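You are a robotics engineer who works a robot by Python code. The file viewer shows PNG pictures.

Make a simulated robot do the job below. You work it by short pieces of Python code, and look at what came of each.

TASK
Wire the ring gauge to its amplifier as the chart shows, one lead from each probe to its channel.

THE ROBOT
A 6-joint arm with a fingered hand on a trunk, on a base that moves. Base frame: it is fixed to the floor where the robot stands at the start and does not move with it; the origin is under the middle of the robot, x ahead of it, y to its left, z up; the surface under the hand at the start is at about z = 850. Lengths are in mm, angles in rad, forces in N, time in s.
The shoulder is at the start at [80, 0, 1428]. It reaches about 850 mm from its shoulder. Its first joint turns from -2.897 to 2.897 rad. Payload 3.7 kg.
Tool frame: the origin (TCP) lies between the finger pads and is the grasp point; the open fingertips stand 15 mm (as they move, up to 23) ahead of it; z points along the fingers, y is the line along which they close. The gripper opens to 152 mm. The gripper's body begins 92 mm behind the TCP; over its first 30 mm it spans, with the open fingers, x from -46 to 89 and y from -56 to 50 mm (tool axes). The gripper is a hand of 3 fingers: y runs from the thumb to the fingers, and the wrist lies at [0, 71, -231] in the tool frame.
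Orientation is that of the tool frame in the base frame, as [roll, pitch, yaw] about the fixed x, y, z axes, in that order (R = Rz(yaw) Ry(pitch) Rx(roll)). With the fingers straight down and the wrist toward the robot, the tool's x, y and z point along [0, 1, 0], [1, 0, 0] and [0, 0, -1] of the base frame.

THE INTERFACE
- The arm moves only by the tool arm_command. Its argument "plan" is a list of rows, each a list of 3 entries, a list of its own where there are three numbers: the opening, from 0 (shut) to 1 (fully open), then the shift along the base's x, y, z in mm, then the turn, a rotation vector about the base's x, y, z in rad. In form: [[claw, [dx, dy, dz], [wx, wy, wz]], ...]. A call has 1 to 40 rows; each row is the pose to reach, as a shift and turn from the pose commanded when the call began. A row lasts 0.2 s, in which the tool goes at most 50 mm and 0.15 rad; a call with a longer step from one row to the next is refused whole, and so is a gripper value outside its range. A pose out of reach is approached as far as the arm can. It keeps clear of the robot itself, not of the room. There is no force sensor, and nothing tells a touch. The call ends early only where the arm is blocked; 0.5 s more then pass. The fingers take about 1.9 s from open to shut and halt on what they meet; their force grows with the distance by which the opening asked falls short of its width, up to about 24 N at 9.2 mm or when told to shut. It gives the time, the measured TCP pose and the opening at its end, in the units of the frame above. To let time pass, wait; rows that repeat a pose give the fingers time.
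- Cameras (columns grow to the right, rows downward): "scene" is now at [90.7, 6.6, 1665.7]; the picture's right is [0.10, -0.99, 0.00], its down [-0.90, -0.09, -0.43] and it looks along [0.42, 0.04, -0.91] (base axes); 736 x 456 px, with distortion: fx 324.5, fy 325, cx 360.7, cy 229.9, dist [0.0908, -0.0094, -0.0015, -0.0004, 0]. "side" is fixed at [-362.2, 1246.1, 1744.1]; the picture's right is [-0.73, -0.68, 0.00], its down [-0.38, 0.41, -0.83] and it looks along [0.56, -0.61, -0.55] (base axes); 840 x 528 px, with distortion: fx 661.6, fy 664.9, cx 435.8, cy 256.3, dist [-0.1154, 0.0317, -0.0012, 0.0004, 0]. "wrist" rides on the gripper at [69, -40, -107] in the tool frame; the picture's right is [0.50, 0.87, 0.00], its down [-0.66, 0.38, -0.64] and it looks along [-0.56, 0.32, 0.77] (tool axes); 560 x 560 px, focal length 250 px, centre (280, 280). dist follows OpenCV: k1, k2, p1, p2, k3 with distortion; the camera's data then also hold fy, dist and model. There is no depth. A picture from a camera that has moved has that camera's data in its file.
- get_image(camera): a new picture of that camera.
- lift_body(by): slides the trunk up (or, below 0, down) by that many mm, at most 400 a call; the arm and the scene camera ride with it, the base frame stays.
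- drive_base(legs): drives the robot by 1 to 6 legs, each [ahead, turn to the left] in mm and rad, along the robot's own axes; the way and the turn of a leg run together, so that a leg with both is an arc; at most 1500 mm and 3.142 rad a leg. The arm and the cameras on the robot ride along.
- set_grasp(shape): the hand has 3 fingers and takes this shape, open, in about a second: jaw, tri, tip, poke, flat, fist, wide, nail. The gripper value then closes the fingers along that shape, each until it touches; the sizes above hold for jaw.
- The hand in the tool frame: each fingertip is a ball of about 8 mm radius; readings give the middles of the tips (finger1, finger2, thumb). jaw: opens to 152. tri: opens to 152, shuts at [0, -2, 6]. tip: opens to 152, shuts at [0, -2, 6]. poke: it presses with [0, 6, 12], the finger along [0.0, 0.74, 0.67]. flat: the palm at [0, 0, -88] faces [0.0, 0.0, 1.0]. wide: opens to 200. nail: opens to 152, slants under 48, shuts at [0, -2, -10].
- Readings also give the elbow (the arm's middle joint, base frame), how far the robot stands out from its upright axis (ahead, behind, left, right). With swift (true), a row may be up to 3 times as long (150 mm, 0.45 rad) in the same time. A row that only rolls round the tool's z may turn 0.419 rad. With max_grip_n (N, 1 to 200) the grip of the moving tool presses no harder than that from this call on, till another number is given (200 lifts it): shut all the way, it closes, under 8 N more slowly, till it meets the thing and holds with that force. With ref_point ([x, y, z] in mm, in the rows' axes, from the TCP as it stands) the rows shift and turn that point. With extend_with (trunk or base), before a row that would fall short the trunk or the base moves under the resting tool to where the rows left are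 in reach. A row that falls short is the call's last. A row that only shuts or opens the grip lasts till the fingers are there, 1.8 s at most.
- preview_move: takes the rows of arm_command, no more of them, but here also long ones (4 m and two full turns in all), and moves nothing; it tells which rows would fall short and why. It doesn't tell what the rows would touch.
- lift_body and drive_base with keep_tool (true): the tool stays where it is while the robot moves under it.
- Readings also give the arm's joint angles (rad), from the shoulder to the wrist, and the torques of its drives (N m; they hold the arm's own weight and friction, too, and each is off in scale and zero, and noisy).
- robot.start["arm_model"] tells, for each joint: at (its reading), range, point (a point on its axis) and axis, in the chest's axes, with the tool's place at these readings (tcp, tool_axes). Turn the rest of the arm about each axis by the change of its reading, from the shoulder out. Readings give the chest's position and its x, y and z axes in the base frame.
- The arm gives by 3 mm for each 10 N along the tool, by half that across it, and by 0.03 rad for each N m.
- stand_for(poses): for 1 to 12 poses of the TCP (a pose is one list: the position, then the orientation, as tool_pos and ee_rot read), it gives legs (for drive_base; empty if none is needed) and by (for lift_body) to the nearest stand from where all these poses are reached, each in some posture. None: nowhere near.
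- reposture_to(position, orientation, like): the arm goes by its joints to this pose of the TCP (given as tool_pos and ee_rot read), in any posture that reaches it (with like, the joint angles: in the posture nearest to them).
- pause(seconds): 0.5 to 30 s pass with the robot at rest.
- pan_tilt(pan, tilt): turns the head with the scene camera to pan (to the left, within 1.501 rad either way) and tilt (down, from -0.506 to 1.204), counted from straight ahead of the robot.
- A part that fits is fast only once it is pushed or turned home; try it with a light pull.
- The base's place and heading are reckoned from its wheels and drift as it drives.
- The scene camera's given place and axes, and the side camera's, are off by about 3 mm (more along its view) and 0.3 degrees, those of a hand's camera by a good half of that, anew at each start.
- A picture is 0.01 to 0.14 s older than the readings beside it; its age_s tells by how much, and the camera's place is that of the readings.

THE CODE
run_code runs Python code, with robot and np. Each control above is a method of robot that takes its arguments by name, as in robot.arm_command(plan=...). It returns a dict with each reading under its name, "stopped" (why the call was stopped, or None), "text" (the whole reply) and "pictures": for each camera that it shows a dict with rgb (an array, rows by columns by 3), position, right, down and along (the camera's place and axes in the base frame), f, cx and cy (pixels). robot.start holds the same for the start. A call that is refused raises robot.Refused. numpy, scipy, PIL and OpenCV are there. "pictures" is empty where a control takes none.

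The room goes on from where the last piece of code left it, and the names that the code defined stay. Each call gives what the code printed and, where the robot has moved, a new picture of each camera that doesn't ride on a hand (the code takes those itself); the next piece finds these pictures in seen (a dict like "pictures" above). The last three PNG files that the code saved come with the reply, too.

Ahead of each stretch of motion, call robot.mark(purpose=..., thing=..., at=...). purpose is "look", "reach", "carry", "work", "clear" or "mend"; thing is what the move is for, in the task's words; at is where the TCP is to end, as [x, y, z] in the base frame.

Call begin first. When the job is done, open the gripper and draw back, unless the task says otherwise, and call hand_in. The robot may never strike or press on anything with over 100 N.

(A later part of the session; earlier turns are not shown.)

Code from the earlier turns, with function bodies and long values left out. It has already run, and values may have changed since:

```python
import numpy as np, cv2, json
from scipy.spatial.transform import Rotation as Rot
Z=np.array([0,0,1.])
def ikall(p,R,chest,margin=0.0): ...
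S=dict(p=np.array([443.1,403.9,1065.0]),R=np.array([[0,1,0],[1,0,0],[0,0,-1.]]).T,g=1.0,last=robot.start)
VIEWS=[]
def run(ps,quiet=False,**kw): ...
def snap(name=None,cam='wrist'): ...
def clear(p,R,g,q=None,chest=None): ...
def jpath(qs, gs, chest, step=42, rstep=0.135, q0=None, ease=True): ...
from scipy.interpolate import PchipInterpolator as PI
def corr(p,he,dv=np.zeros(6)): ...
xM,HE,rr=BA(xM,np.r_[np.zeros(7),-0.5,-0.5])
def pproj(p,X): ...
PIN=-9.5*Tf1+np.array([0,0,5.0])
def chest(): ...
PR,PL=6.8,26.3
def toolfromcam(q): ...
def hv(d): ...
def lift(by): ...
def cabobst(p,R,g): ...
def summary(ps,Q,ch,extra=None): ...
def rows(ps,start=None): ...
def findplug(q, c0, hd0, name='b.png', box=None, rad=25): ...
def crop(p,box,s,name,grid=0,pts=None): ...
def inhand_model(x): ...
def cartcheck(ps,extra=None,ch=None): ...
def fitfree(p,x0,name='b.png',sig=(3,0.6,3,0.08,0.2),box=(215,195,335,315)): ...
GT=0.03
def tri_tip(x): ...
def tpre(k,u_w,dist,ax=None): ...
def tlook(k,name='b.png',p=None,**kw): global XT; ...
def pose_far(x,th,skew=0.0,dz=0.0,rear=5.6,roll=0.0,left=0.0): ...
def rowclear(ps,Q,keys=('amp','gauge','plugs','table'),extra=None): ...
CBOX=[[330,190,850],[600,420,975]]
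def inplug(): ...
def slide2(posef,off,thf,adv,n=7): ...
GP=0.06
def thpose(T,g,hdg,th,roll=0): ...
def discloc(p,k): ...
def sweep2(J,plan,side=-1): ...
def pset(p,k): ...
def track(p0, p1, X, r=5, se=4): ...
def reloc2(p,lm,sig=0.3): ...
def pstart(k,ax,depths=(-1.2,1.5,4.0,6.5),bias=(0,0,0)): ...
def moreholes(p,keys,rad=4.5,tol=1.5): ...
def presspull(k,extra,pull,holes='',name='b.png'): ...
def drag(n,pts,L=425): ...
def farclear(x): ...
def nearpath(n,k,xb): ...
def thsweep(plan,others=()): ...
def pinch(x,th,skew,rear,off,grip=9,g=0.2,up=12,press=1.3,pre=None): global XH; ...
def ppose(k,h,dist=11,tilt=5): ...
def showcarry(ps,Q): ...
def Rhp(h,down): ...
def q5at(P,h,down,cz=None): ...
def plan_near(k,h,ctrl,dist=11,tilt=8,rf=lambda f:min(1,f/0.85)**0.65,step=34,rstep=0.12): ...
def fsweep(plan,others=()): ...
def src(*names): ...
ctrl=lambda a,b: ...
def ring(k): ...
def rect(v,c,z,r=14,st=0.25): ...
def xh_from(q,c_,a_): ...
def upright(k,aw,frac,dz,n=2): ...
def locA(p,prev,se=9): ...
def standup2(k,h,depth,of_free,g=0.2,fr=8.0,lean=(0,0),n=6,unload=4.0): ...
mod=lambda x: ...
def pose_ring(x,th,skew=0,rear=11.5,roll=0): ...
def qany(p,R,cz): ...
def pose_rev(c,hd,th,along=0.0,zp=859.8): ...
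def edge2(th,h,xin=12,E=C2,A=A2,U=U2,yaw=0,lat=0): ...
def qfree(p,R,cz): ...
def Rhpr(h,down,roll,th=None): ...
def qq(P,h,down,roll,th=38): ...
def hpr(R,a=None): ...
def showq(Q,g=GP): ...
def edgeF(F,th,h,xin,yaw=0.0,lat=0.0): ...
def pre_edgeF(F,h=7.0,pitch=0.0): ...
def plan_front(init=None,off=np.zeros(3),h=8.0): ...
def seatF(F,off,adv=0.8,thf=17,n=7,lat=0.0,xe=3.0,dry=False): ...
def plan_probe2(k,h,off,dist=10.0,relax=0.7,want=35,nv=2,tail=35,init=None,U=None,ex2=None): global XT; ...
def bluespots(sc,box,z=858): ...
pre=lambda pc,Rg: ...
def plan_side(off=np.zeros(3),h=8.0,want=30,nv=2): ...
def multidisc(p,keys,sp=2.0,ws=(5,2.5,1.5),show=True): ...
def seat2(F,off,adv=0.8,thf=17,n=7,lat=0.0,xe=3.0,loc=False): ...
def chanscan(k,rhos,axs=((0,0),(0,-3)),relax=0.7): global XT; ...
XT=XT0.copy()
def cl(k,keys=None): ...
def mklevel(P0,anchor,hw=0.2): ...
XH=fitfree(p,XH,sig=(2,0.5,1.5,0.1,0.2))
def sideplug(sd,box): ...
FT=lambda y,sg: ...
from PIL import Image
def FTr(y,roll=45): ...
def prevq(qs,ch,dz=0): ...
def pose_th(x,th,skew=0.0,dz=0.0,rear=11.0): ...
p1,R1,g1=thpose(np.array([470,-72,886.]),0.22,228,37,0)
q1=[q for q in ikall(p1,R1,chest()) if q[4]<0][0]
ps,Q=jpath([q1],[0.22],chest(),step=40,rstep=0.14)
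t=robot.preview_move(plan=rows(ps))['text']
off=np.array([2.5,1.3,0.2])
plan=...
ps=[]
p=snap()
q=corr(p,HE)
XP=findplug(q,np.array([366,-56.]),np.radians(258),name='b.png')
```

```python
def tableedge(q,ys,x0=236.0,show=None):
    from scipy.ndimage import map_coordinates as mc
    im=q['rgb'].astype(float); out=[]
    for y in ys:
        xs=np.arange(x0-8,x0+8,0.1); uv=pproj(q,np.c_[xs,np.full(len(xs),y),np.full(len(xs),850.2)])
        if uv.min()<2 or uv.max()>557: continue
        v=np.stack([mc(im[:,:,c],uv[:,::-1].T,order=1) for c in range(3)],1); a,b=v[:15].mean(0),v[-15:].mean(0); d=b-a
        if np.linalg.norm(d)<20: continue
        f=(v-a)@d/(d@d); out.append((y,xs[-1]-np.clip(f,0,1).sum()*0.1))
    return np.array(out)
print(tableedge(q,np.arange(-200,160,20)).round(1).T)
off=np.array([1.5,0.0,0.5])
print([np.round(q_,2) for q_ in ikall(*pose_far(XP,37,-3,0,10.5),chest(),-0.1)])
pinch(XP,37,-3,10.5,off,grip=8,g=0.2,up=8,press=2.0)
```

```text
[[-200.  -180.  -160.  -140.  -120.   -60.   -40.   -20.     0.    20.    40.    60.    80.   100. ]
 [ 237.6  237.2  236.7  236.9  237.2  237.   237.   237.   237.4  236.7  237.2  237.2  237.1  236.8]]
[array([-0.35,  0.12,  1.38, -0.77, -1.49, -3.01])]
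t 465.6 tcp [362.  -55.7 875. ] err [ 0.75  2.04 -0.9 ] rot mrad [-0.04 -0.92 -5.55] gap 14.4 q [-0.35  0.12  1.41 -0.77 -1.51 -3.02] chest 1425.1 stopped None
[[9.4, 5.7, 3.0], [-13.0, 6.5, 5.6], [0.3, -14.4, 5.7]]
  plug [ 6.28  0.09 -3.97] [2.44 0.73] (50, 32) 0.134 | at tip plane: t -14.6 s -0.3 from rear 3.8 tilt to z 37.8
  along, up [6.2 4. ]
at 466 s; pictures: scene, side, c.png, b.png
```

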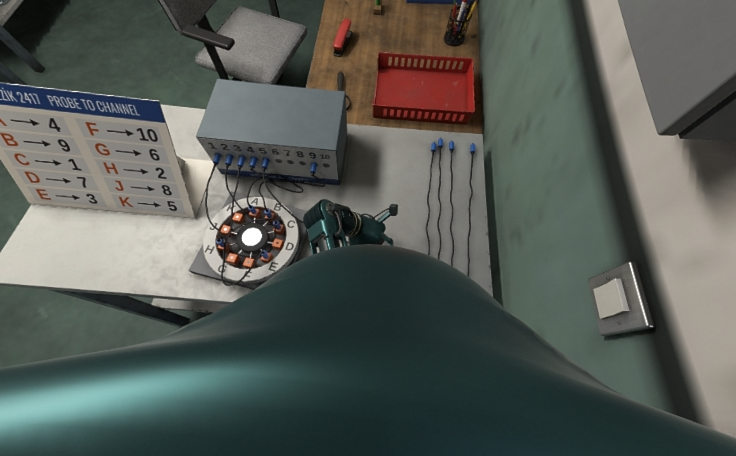

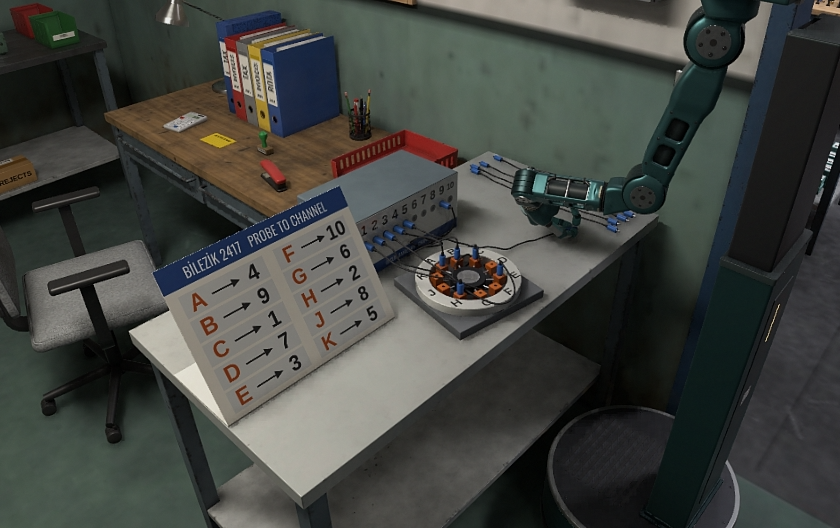

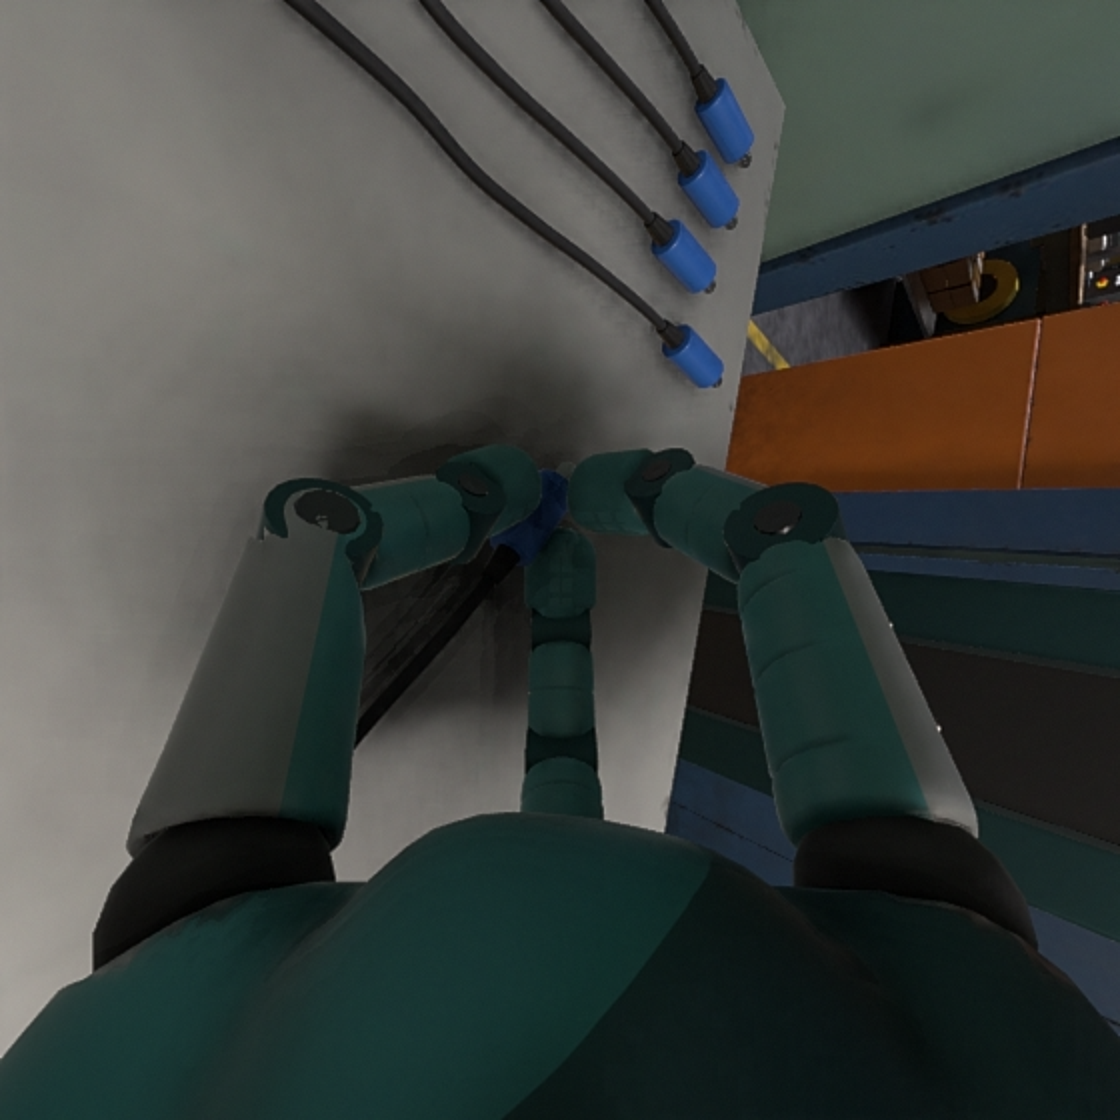

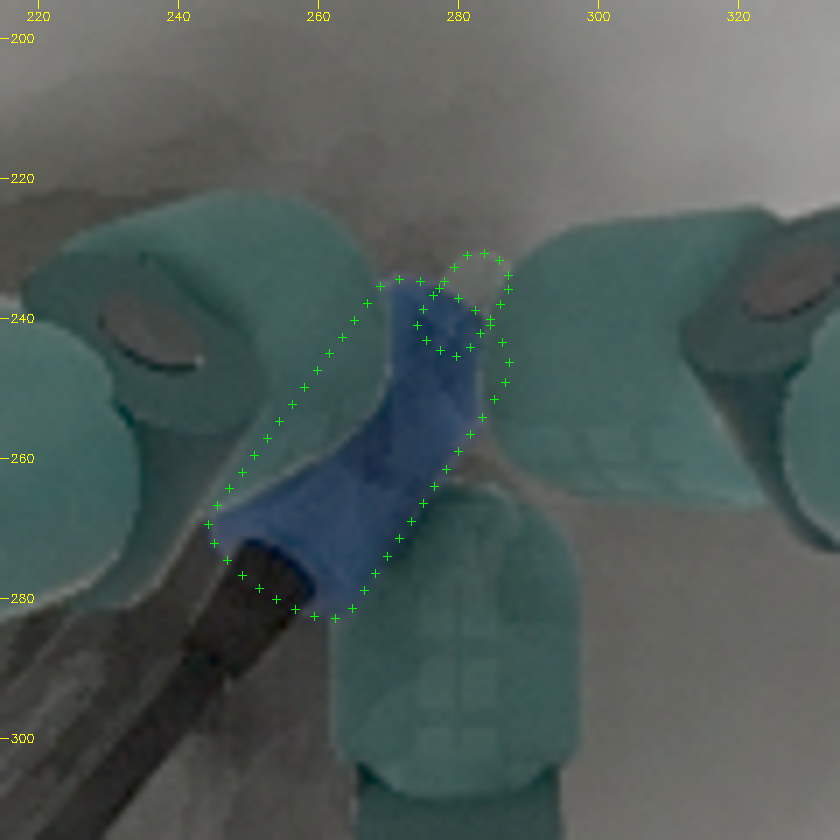

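```python
def FTr(y,roll=45,sg=-1): return dict(E=np.array([237.0,y,850.2]),A=np.array([0,sg*1.0,0]),U=np.array([-np.sin(np.radians(roll)),0,np.cos(np.radians(roll))]))
F3=FTr(50); off=np.array([1.0,1.0,0.0])
pe,Re=pre_edgeF(FTr(50,39),6,0); print(pe+Re@PIN,hpr(Re),S['p']+S['R']@PIN,hpr(S['R']))
def viaPIN(pts,g=GP,off=np.zeros(3),step=22,rstep=0.11,end=None):
    # pts: (PIN xyz, heading, down, roll); smooth path from the present pose
    P=[np.r_[S['p']+S['R']@PIN+off,hpr(S['R'])]]+[np.r_[a[0],a[1:]] for a in pts]
    if end is not None: P.append(np.r_[end[0]+end[1]@PIN,hpr(end[1])])
    P=np.array(P); P[:,3]=np.degrees(np.unwrap(np.radians(P[:,3])))
    d=np.r_[0,np.cumsum(np.maximum(np.linalg.norm(np.diff(P[:,:3],axis=0),axis=1)/step,np.radians(np.linalg.norm(np.diff(P[:,3:],axis=0),axis=1))/rstep))]
    f=PI(d,P); s=np.linspace(0,d[-1],300); mk=lambda x:(lambda R:(x[:3]-R@PIN-off,R,g))(Rhpr(*x[3:]))
    Ps=[mk(x) for x in f(s)]
    ds=[max(np.linalg.norm(b[0]-a[0])/step,Rot.from_matrix(b[1]@a[1].T).magnitude()/rstep) for a,b in zip(Ps,Ps[1:])]
    cum=np.r_[0,np.cumsum(ds)]; L=cum[-1]; n=int(np.ceil(L+1)); v=np.ones(n); v[0]=0.5; v[-1]=0.5
    return [mk(x) for x in f(np.interp(np.cumsum(v)/v.sum()*L,cum,s))]
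ps=viaPIN([((325,-25,866),239,0,-3),((285,6,867),244,0,-10),((252,28,868),254,0,-21)],off=off,end=(pe,Re))
pt=[(a+off,b,c) for a,b,c in ps]; Q=cartcheck(pt); rowclear(pt,Q,('table','gauge')); print(Q.round(2))
print([round(np.linalg.norm(a+b@PIN-[573,305,944])) for a,b,_ in pt])
print(robot.preview_move(plan=rows(ps))['text'])
```

```text
[226.4   39.58 863.29] (np.float64(268.5591296309153), np.float64(2.10533209568132), np.float64(-38.98909261825267)) [362.13 -56.26 865.3 ] (np.float64(239.2062164795987), np.float64(-2.086046687250212e-15), np.float64(-6.542534059471344e-16))
rows 12 min clearance {'table': (2, 8)}
  path (353, -50, 876) (320, -23, 876) (286, 2, 877) (255, 23, 877) (235, 32, 876) (221, 37, 872)
  q range [-1.62 -0.21  1.43 -1.17 -1.96 -3.  ] [-0.38  0.1   1.59 -0.78 -1.53 -2.14]
   table [5, 5, 5, 5, 5, 4, 4, 3, 2, 4, 6, 7]
   gauge [99, 99, 97, 88, 81, 80, 85, 82, 81, 85, 93, 97]
[[-0.38  0.1   1.43 -0.78 -1.53 -3.  ]
 [-0.45  0.06  1.47 -0.79 -1.58 -2.94]
 [-0.52  0.03  1.5  -0.81 -1.62 -2.88]
 [-0.62 -0.01  1.54 -0.84 -1.66 -2.81]
 [-0.75 -0.05  1.57 -0.88 -1.69 -2.73]
 [-0.89 -0.1   1.59 -0.94 -1.74 -2.64]
 [-1.04 -0.13  1.59 -0.99 -1.77 -2.55]
 [-1.18 -0.16  1.58 -1.04 -1.81 -2.47]
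 [-1.31 -0.18  1.55 -1.08 -1.85 -2.38]
 [-1.44 -0.19  1.52 -1.12 -1.89 -2.28]
 [-1.56 -0.2   1.48 -1.16 -1.94 -2.19]
 [-1.62 -0.21  1.46 -1.17 -1.96 -2.14]]
[423, 421, 420, 420, 422, 425, 428, 432, 436, 439, 443, 444]
every row is in reach
fingertips at the last pose, as now bent (base frame): [[215.0, 27.0, 877.0], [217.0, 37.0, 857.0], [236.0, 36.0, 873.0]]
at 466 s; pictures: scene, side
```

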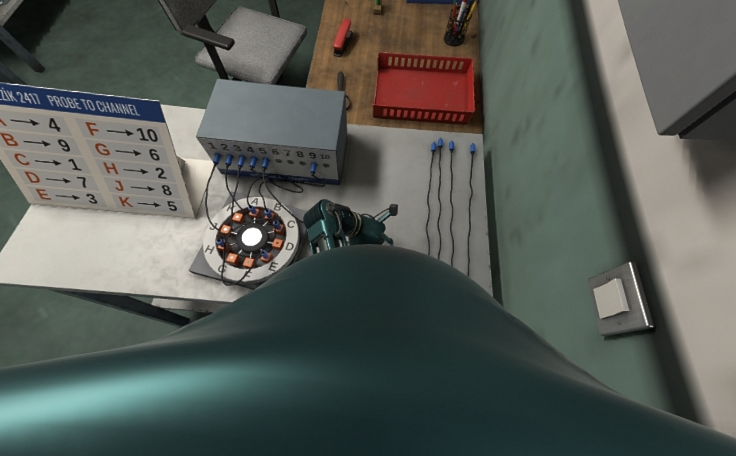

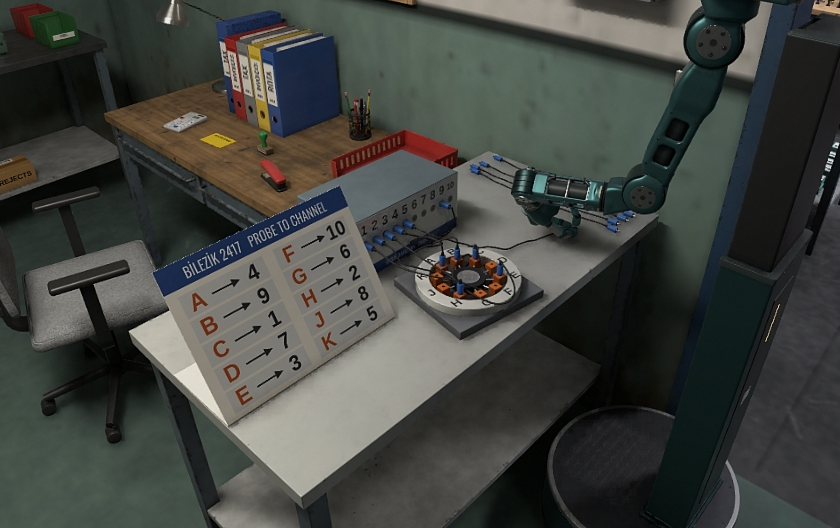

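```python
for y in (60,70,80):
  for roll in (41,43,45):
    o=[]
    for th,h in ((37,13),(30,5),(19,-1.8),(17,-1.8)):
        s=[q for q in ikall(*edgeF(FTr(y,roll),th,h,10.5,XH[3]*(1 if th>25 else 0.4)),chest(),-0.2) if q[4]<0]; o.append(np.round(s[0][[2,4]],3).tolist() if s else None)
    print(y,roll,o)
```

```text
60 41 [[1.373, -1.963], [1.184, -1.955], [0.77, -1.945], [0.672, -1.941]]
60 43 [[1.339, -1.981], [1.15, -1.97], [0.721, -1.956], [0.614, -1.95]]
60 45 [[1.302, -2.0], [1.113, -1.986], [0.666, -1.966], [0.543, -1.956]]
70 41 [[1.346, -1.962], [1.151, -1.955], [0.71, -1.941], [0.596, -1.934]]
70 43 [[1.311, -1.98], [1.116, -1.97], [0.654, -1.95], [0.523, -1.938]]
70 45 [[1.275, -1.997], [1.078, -1.985], [0.589, -1.958], [0.422, -1.936]]
80 41 [[1.318, -1.961], [1.116, -1.955], [0.639, -1.934], [0.496, -1.919]]
80 43 [[1.282, -1.978], [1.08, -1.969], [0.573, -1.94], [0.38, -1.912]]
80 45 [[1.245, -1.994], [1.041, -1.984], [0.488, -1.943], None]
at 466 s; pictures: none, as the robot has not moved
```

```python
F3=FTr(68,43); off=np.array([1.0,1.0,0.0])
pe,Re=pre_edgeF(F3,6,0)
ps=viaPIN([((325,-22,866),239,0,-3),((285,14,867.5),244,0,-10),((252,42,869),254,0,-22)],off=off,end=(pe,Re))
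pt=[(a+off,b,c) for a,b,c in ps]; Q=cartcheck(pt); rowclear(pt,Q,('table','gauge'))
print([round(np.linalg.norm(a+b@PIN-[573,305,944])) for a,b,_ in pt])
t=robot.preview_move(plan=rows(ps))['text']; assert t.startswith('every')
robot.mark(purpose='carry',thing='plug of the lead for K, to the table edge for a firmer grip',at=pe.tolist())
r=run(ps)
def edgelookT(F,name='b.png'):
    global XH
    p=snap(); XH=fitfree(p,XH,name=name,sig=(2,0.5,1.5,0.1,0.2)); print(S['last']['fingertips'],np.round(inplug(),1))
    E,U,A=F['E'],F['U'],F['A']; q=corr(p,HE); tp,tR=toolfromcam(q); c,a=inhand_model(XH)[:2]; cw=tp+tR@c; aw=tR@a; LT=np.cross(U,A)
    print('plug centre rel edge: along %.1f up %.1f lat %.1f'%((cw-E)@A,(cw-E)@U,(cw-E)@LT),'axis up %.1f lat %.1f'%(np.degrees(np.arcsin(aw@U)),np.degrees(np.arcsin(aw@LT))),'tcp-cmd',tp-S['p'],'reading-cmd',np.array(S['last']['tool_pos'])-S['p'])
    crop(q,(130,110,430,410),3,'a.png',20,pproj(q,[E+A*t for t in np.arange(-120,200,8)]))
    return q,tp-S['p']
q,oc=edgelookT(F3)
```

```text
rows 13 min clearance {'table': (3, 9), 'gauge': (71, 8)}
  path (354, -49, 875) (322, -22, 876) (291, 5, 877) (261, 31, 878) (240, 45, 878) (225, 53, 874) (218, 55, 870)
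  q range [-1.65 -0.14  1.35 -1.2  -1.99 -3.  ] [-0.38  0.1   1.56 -0.78 -1.53 -2.08]
   table [5, 5, 5, 5, 5, 5, 5, 4, 3, 3, 4, 6, 7]
   gauge [99, 99, 96, 86, 79, 75, 77, 73, 71, 72, 77, 84, 86]
[423, 420, 418, 416, 416, 417, 419, 421, 424, 427, 430, 433, 434]
t 468.4 tcp [218.7  53.5 871.2] err [ 1.46 -1.22  1.  ] rot mrad [5.25 3.88 7.29] gap 15.1 q [-1.65 -0.15  1.37 -1.21 -1.99 -2.08] chest 1425.2 stopped None
  plug [ 6.78 -0.52 -5.04] [-0.36  3.43] (46, 36) 0.134 | at tip plane: t -16.6 s -0.4 from rear 2.0 tilt to z 40.4
[[9.1, 6.0, 4.4], [-13.6, 6.8, 5.0], [0.3, -14.4, 5.7]] [6.5 5.4]
plug centre rel edge: along 18.3 up 12.2 lat -0.6 axis up 2.4 lat -2.8 tcp-cmd [ 0.85 -0.29  0.49] reading-cmd [ 1.46 -1.22  1.  ]
at 468 s; pictures: scene, side, b.png, a.png
```

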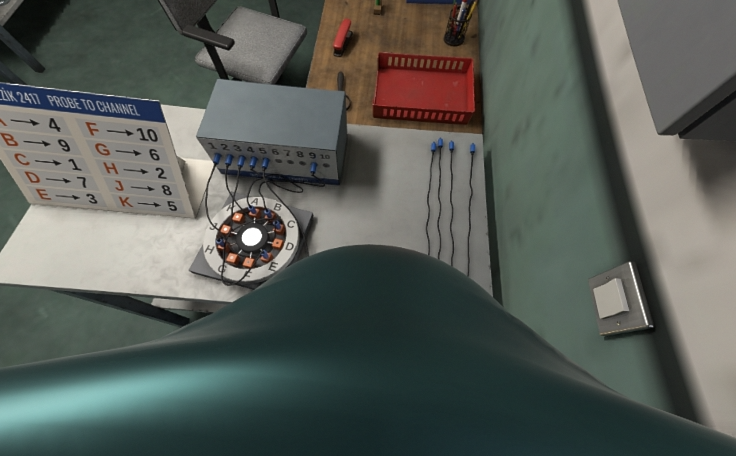

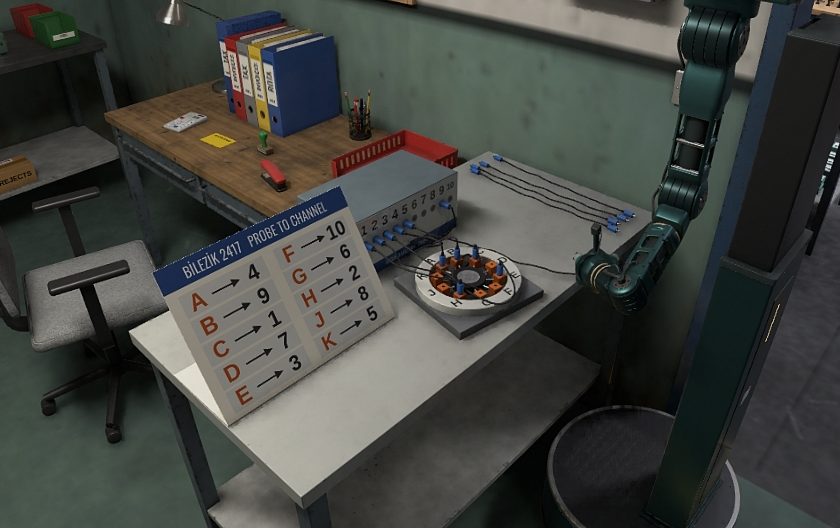

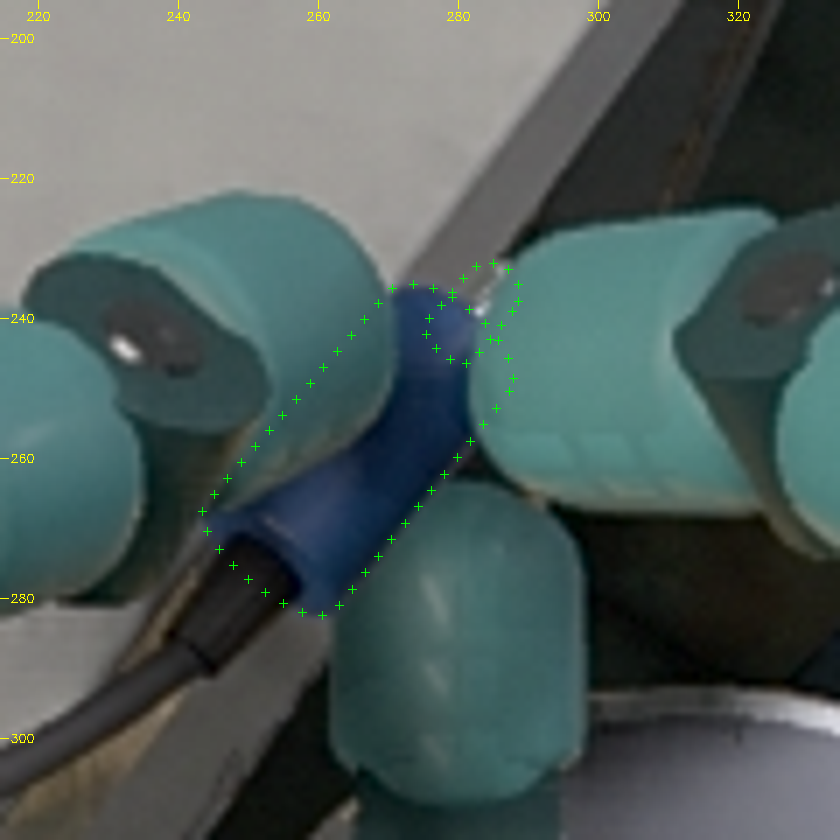

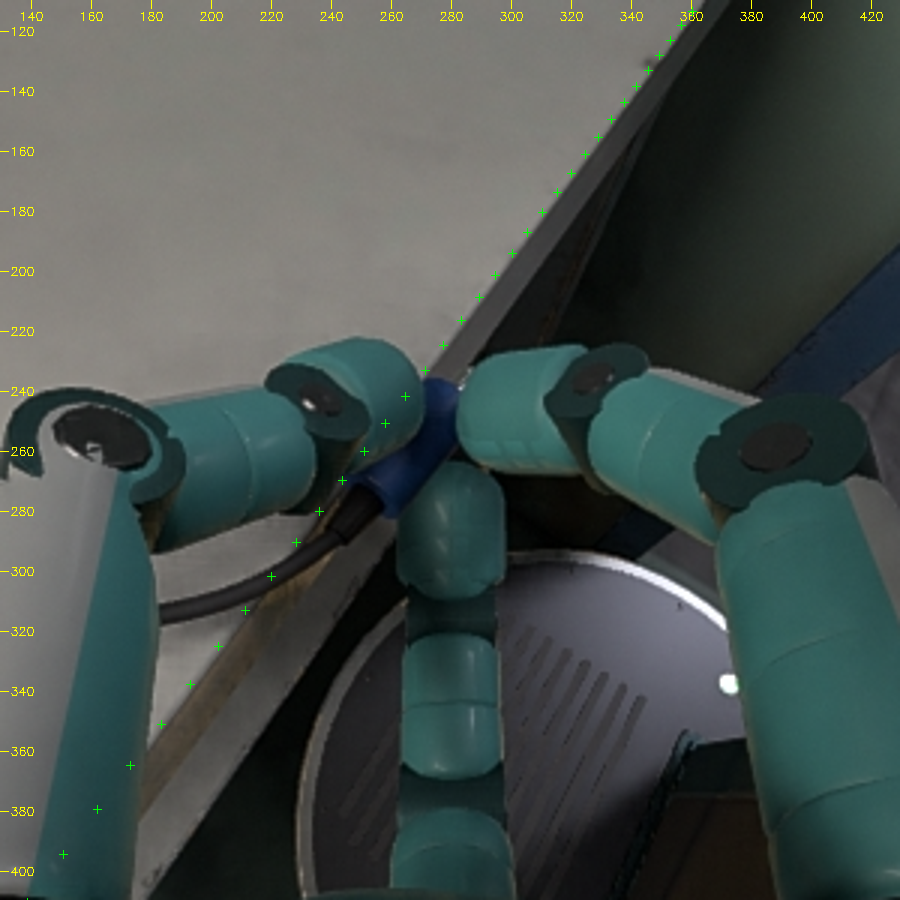

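```python
off=np.array([1.1,-0.75,0.7])
al,up=inplug(); rear=PL/2-al
tst=slide2(lambda th,h,ad,yw: edgeF(F3,th,h,rear+3+ad,yw,0),off,18,1.5,8)
print([np.round([q for q in ikall(p_,R_,chest(),-0.1) if q[4]<0][0][[2,4]],3).tolist() for p_,R_,_ in tst])
o=seat2(F3,off,adv=1.5,thf=18,n=8)
```

```text
[[1.342, -1.975], [1.291, -1.97], [1.211, -1.971], [1.122, -1.972], [1.022, -1.971], [0.906, -1.969], [0.763, -1.961], [0.564, -1.941]]
t 469.3 tcp [222.6  57.4 865.9] err [1.7  0.37 0.3 ] rot mrad [ 0.47 -0.94  5.94] gap 15.1 q [-1.66 -0.13  1.3  -1.21 -1.97 -2.08] chest 1425.2 stopped None
  off [ 1.1  -0.75  0.7 ] -> [1.38 0.38 0.09] use [ 1.19 -0.75  0.35]
t 471.1 tcp [230.   59.7 856.9] err [0.18 0.31 0.63] rot mrad [26.28 -2.55 16.56] gap 14.2 q [-1.46  0.18  0.66 -1.16 -1.95 -1.97] chest 1425.8 stopped None
[[12.0, 6.7, 4.8], [-12.2, 6.4, 5.7], [0.3, -14.4, 5.7]]
  tripod centre [-1.18 -1.12] (tips [-0.01 -0.43] ) from rear 10.0 tilt to f1 20.7 side -0.2 tip [ 6.55  3.42 28.7 ] [51, 32, 11] mad 0.13 score 74 rim res -0.22
  tripod centre [-0.92 -1.16] (tips [-0.01 -0.43] ) from rear 10.3 tilt to f1 20.7 side -0.3 tip [ 6.68  3.37 28.41] [51, 31, 11] mad 0.17 score 73 rim res -0.21
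  plug [13.8  7.2 -0.6] tips [[15.9, 21.4, -1.0], [9.5, 1.2, -12.7], [9.8, 1.7, 11.5]] tcp-cmd [-0.5   1.91  0.59] [[12.0, 6.7, 4.8], [-12.2, 6.4, 5.7], [0.3, -14.4, 5.7]]
at 471 s; pictures: scene, side, b.png
```

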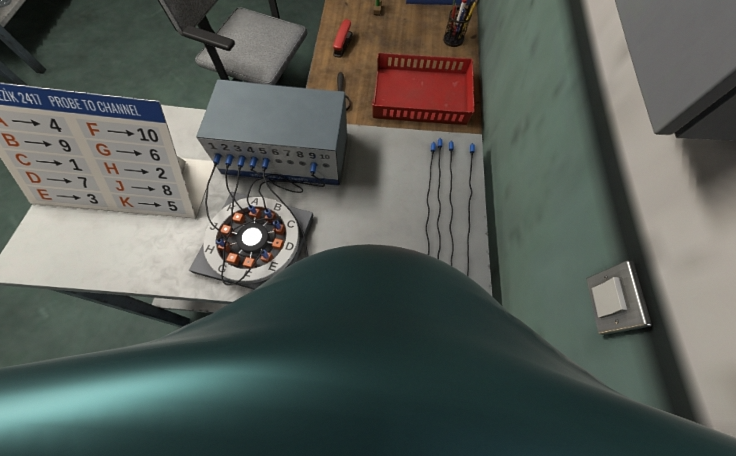

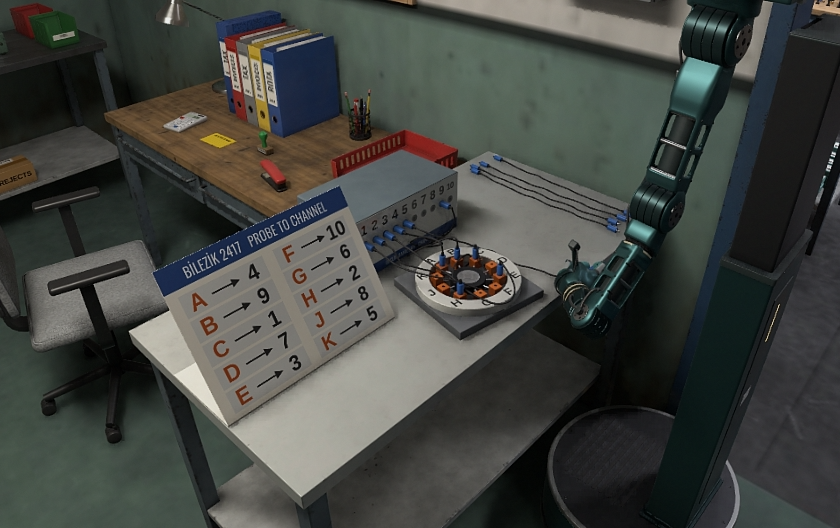

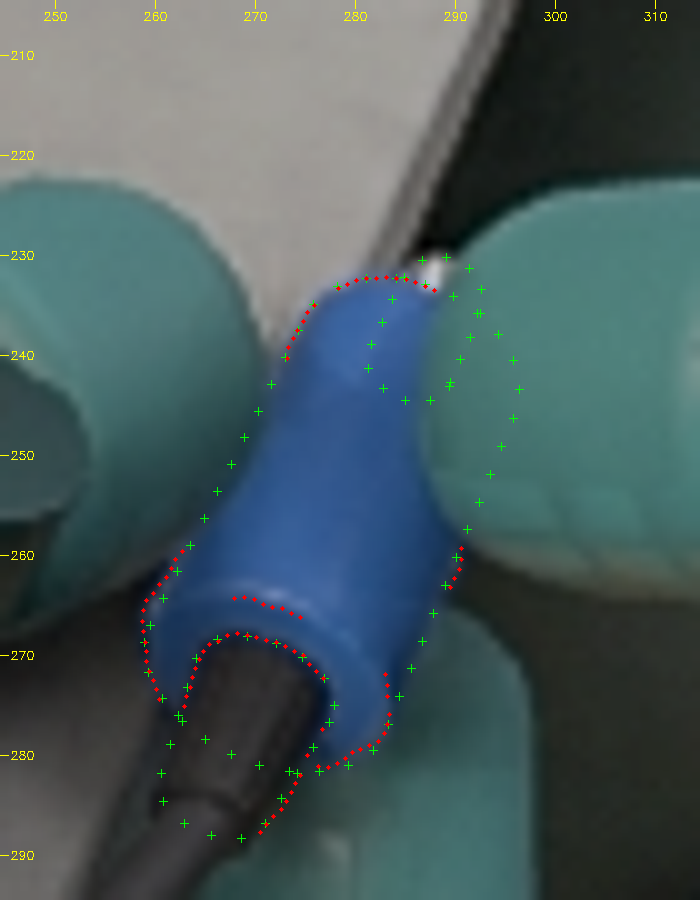

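```python
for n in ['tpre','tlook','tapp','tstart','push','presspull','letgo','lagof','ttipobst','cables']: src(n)
for h in (200,215,236,250):
    keep=XT.copy(); XT=XT*[0.4,0.4,1,0.7,0.7]; pk,Rk=tpre('K',hv(h),10); XT=keep
    s=[q for q in ikall(pk,Rk,chest()) if q[4]<0]; print(h,np.round(s[:1],2),{k:round(v,1) for k,v in clear(pk-Z*20,Rk,GT,s[0] if s else None,chest()).items() if v<60})
```

```text
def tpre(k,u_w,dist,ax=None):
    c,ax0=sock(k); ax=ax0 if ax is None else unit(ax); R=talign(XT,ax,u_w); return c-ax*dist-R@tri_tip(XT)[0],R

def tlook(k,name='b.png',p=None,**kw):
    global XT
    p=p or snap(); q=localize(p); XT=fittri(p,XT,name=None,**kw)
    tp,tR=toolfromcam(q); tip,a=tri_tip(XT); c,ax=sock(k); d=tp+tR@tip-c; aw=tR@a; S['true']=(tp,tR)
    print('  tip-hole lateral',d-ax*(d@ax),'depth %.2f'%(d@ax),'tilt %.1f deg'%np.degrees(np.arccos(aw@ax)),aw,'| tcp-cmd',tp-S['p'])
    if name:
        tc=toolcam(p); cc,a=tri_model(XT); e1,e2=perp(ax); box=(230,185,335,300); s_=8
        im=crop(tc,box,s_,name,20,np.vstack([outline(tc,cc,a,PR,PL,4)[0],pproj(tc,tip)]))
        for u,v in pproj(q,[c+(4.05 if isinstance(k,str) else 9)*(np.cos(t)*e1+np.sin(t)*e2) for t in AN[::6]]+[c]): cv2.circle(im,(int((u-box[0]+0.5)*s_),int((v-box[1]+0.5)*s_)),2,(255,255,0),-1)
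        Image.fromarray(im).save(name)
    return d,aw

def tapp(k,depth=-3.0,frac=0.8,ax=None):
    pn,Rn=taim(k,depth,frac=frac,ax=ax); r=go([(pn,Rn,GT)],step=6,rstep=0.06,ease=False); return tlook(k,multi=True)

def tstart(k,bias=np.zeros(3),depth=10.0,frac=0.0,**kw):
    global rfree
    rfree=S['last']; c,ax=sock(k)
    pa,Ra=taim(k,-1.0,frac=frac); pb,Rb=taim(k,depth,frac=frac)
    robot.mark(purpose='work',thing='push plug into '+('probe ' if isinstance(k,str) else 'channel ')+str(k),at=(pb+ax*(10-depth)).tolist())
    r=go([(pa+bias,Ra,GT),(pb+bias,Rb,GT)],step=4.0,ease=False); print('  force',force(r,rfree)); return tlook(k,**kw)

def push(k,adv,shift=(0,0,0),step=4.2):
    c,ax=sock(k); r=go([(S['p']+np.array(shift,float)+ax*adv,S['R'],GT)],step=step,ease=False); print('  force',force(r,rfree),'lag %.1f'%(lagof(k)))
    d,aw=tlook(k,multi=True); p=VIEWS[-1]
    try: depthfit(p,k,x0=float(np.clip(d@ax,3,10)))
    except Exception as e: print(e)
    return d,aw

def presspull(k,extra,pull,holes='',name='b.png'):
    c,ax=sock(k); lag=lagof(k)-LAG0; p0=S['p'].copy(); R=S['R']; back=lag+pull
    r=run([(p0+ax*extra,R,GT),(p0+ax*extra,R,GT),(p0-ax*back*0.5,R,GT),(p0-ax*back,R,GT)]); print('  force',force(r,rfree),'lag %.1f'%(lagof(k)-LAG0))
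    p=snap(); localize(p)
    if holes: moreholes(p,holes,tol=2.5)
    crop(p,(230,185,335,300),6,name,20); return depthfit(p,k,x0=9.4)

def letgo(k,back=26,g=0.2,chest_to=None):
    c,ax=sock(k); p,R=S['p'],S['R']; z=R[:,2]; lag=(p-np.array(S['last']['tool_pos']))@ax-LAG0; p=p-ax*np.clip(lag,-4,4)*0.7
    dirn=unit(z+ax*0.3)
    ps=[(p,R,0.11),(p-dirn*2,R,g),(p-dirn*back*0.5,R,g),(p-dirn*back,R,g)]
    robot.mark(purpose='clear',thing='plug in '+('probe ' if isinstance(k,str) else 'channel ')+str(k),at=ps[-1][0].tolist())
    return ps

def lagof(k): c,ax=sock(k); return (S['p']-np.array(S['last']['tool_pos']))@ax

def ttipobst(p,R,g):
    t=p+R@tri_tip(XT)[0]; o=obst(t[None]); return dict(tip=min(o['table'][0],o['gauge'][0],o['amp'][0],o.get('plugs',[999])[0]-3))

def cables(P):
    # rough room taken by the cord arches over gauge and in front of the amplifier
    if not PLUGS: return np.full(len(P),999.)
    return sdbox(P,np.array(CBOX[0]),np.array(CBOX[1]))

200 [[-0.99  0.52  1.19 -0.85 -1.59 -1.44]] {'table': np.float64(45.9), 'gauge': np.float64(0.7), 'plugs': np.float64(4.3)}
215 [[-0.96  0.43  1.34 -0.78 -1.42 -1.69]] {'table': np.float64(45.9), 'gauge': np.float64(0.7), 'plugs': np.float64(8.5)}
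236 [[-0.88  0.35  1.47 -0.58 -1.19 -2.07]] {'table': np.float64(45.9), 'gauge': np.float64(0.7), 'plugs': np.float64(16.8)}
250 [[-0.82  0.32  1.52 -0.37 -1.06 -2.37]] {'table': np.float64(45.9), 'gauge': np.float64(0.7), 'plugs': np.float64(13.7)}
at 471 s; pictures: none, as the robot has not moved
```

```python
S['p']=S['p']+np.array([0.5,0.3,0.4])
XT0=XT.copy()
def east(p,R,g):
    t=p+R@tri_tip(XT)[0]; need=min(237+(t[1]-70)*1.25,465-max(t[1]-300,0)*0.4)
    return dict(east=35-0.6*max(need-t[0],0))
ps=plan_probe2('K',236,np.array([0.5,0.5,0.0]),U=F3['U'],nv=3,ex2=east)
```

```text
[233  38 865] down 12 {'table': -2, 'tip': 22} [-1.19 -1.97 -2.03]
   [238  54 877] down 10 {'table': 3} [-1.25 -1.96 -2.13]
   [250  77 901] down 10 {'table': 16} [-1.35 -1.95 -2.28]
   [263  93 932] down 11 {} [-1.45 -1.93 -2.42]
   [277 101 966] down 13 {} [-1.53 -1.91 -2.54]
   [294 105 993] down 18 {} [-1.57 -1.87 -2.6 ]
   [ 317  117 1002] down 24 {} [-1.54 -1.79 -2.6 ]
   [ 348  136 1004] down 31 {} [-1.47 -1.68 -2.6 ]
   [ 380  157 1007] down 38 {} [-1.38 -1.57 -2.59]
   [ 407  179 1003] down 45 {} [-1.26 -1.48 -2.58]
   [421 204 990] down 52 {'cab': 28} [-1.13 -1.44 -2.54]
   [430 230 979] down 59 {'cab': 21} [-1.01 -1.42 -2.49]
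   [436 258 970] down 66 {'cab': 16, 'east': 17} [-0.9  -1.4  -2.44]
   [440 287 964] down 72 {'cab': 13, 'east': 20} [-0.79 -1.39 -2.38]
   [443 316 960] down 76 {'cab': 11, 'east': 25} [-0.68 -1.37 -2.3 ]
   [445 346 953] down 76 {'cab': 4} [-0.59 -1.34 -2.21]
   [446 363 924] down 74 {'plugs': 27, 'cab': -26} [-0.57 -1.24 -2.1 ]
   [446 361 906] down 75 {'gauge': 20, 'plugs': 21, 'cab': -43, 'tip': 18} [-0.58 -1.19 -2.07]
   every row is in reach
at 471 s; pictures: scene, side
```

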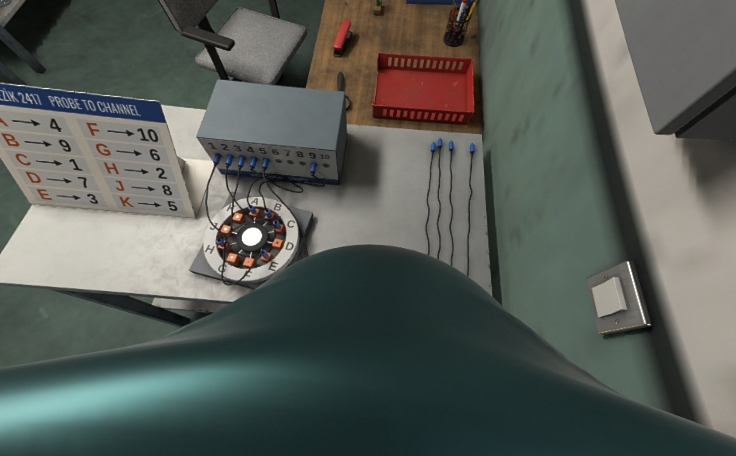

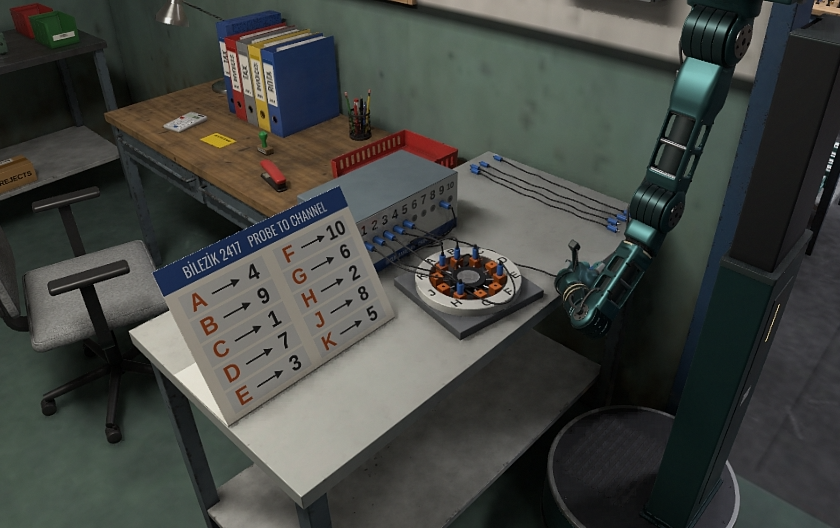

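```python
a=snap(cam='side'); b=snap(cam='scene')
Image.fromarray(a['rgb'][190:330,350:560]).resize((1470,980),Image.LANCZOS).save('a.png')
Image.fromarray(b['rgb'][140:300,170:350]).resize((1260,1120),Image.LANCZOS).save('b.png'); print(CBOX)
```

```text
[[330, 190, 850], [600, 420, 975]]
at 471 s; pictures: a.png, b.png
```

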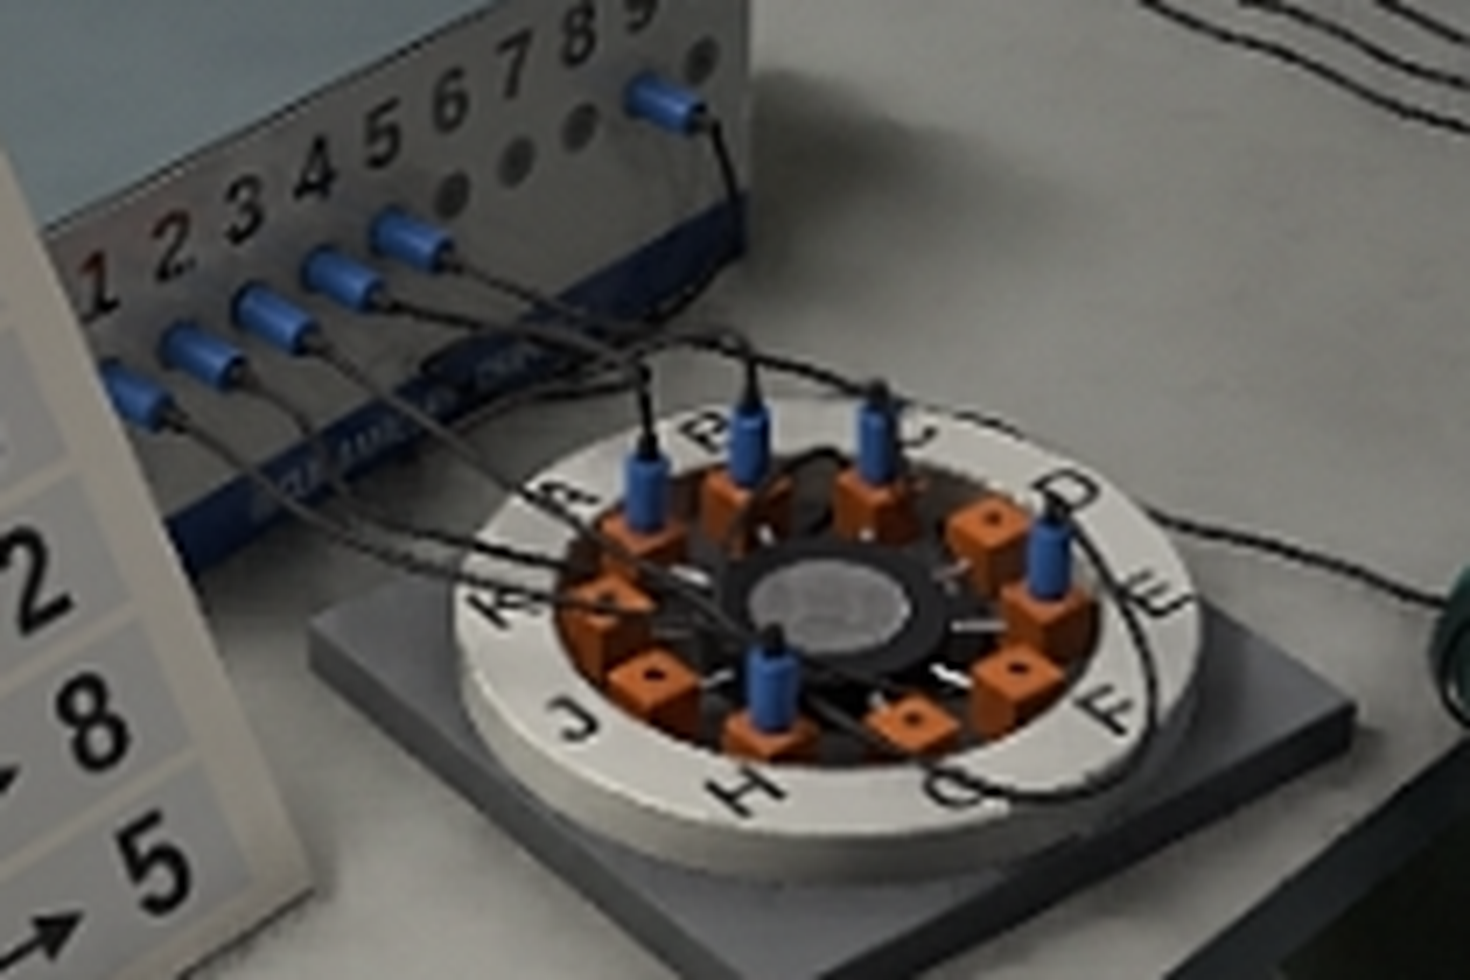

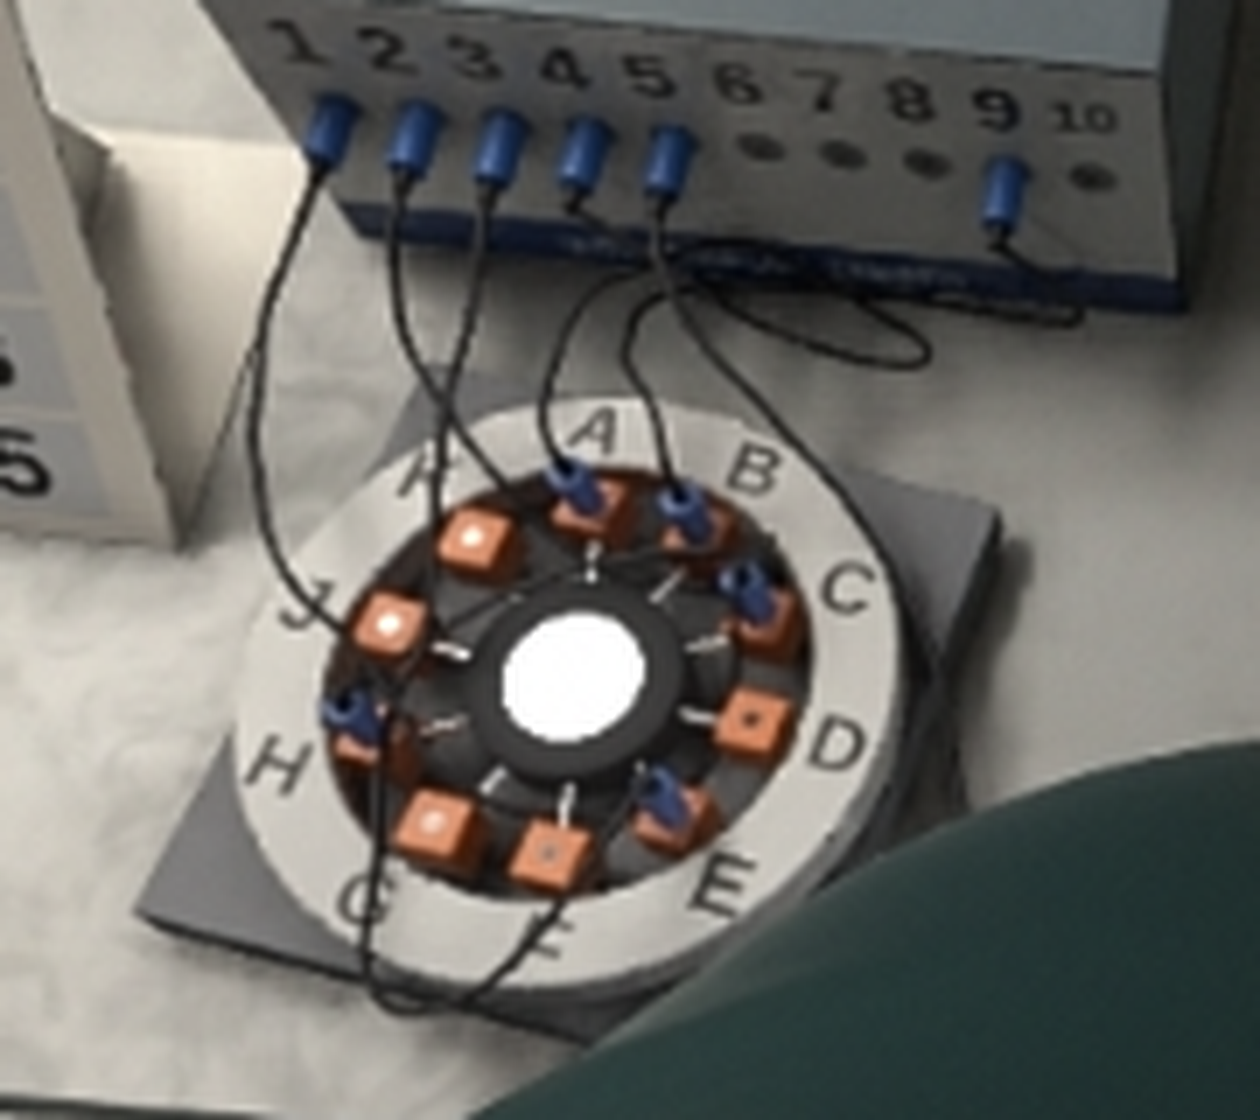

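```python
robot.mark(purpose='carry',thing='plug of the lead from channel 5 to probe K',at=ps[-1][0].tolist())
r=run(ps,max_grip_n=18); print(r['fingertips'])
d,aw=tlook('K',multi=True)
Image.fromarray(VIEWS[-1]['rgb']).resize((1120,1120),Image.LANCZOS).save('c.png')
```

```text
t 476.2 tcp [445.2 360.8 936.6] err [0.36 0.94 1.1 ] rot mrad [ 0.56  1.09 -0.65] gap 15.2 q [-0.88  0.35  1.48 -0.58 -1.19 -2.06] chest 1426.4 stopped None
[[10.3, 5.9, 4.1], [-11.5, 5.6, 5.5], [0.1, -14.2, 5.3]]
  loc ['K'] dv [-0.52  0.03  0.09  0.04  0.24  0.16] maxres 0.01
  tripod centre [-0.7  -1.21] (tips [-0.51 -1.26] ) from rear 11.1 tilt to f1 16.6 side -1.4 tip [ 5.    2.76 28.17] [36, 27, 26] mad 0.14 score 77 rim res 0.01
  tip-hole lateral [-0.7   0.39  0.  ] depth -13.14 tilt 2.3 deg [-0.04 -0.01 -1.  ] | tcp-cmd [-0.06  0.98  2.12]
at 476 s; pictures: scene, side, b.png, c.png
```

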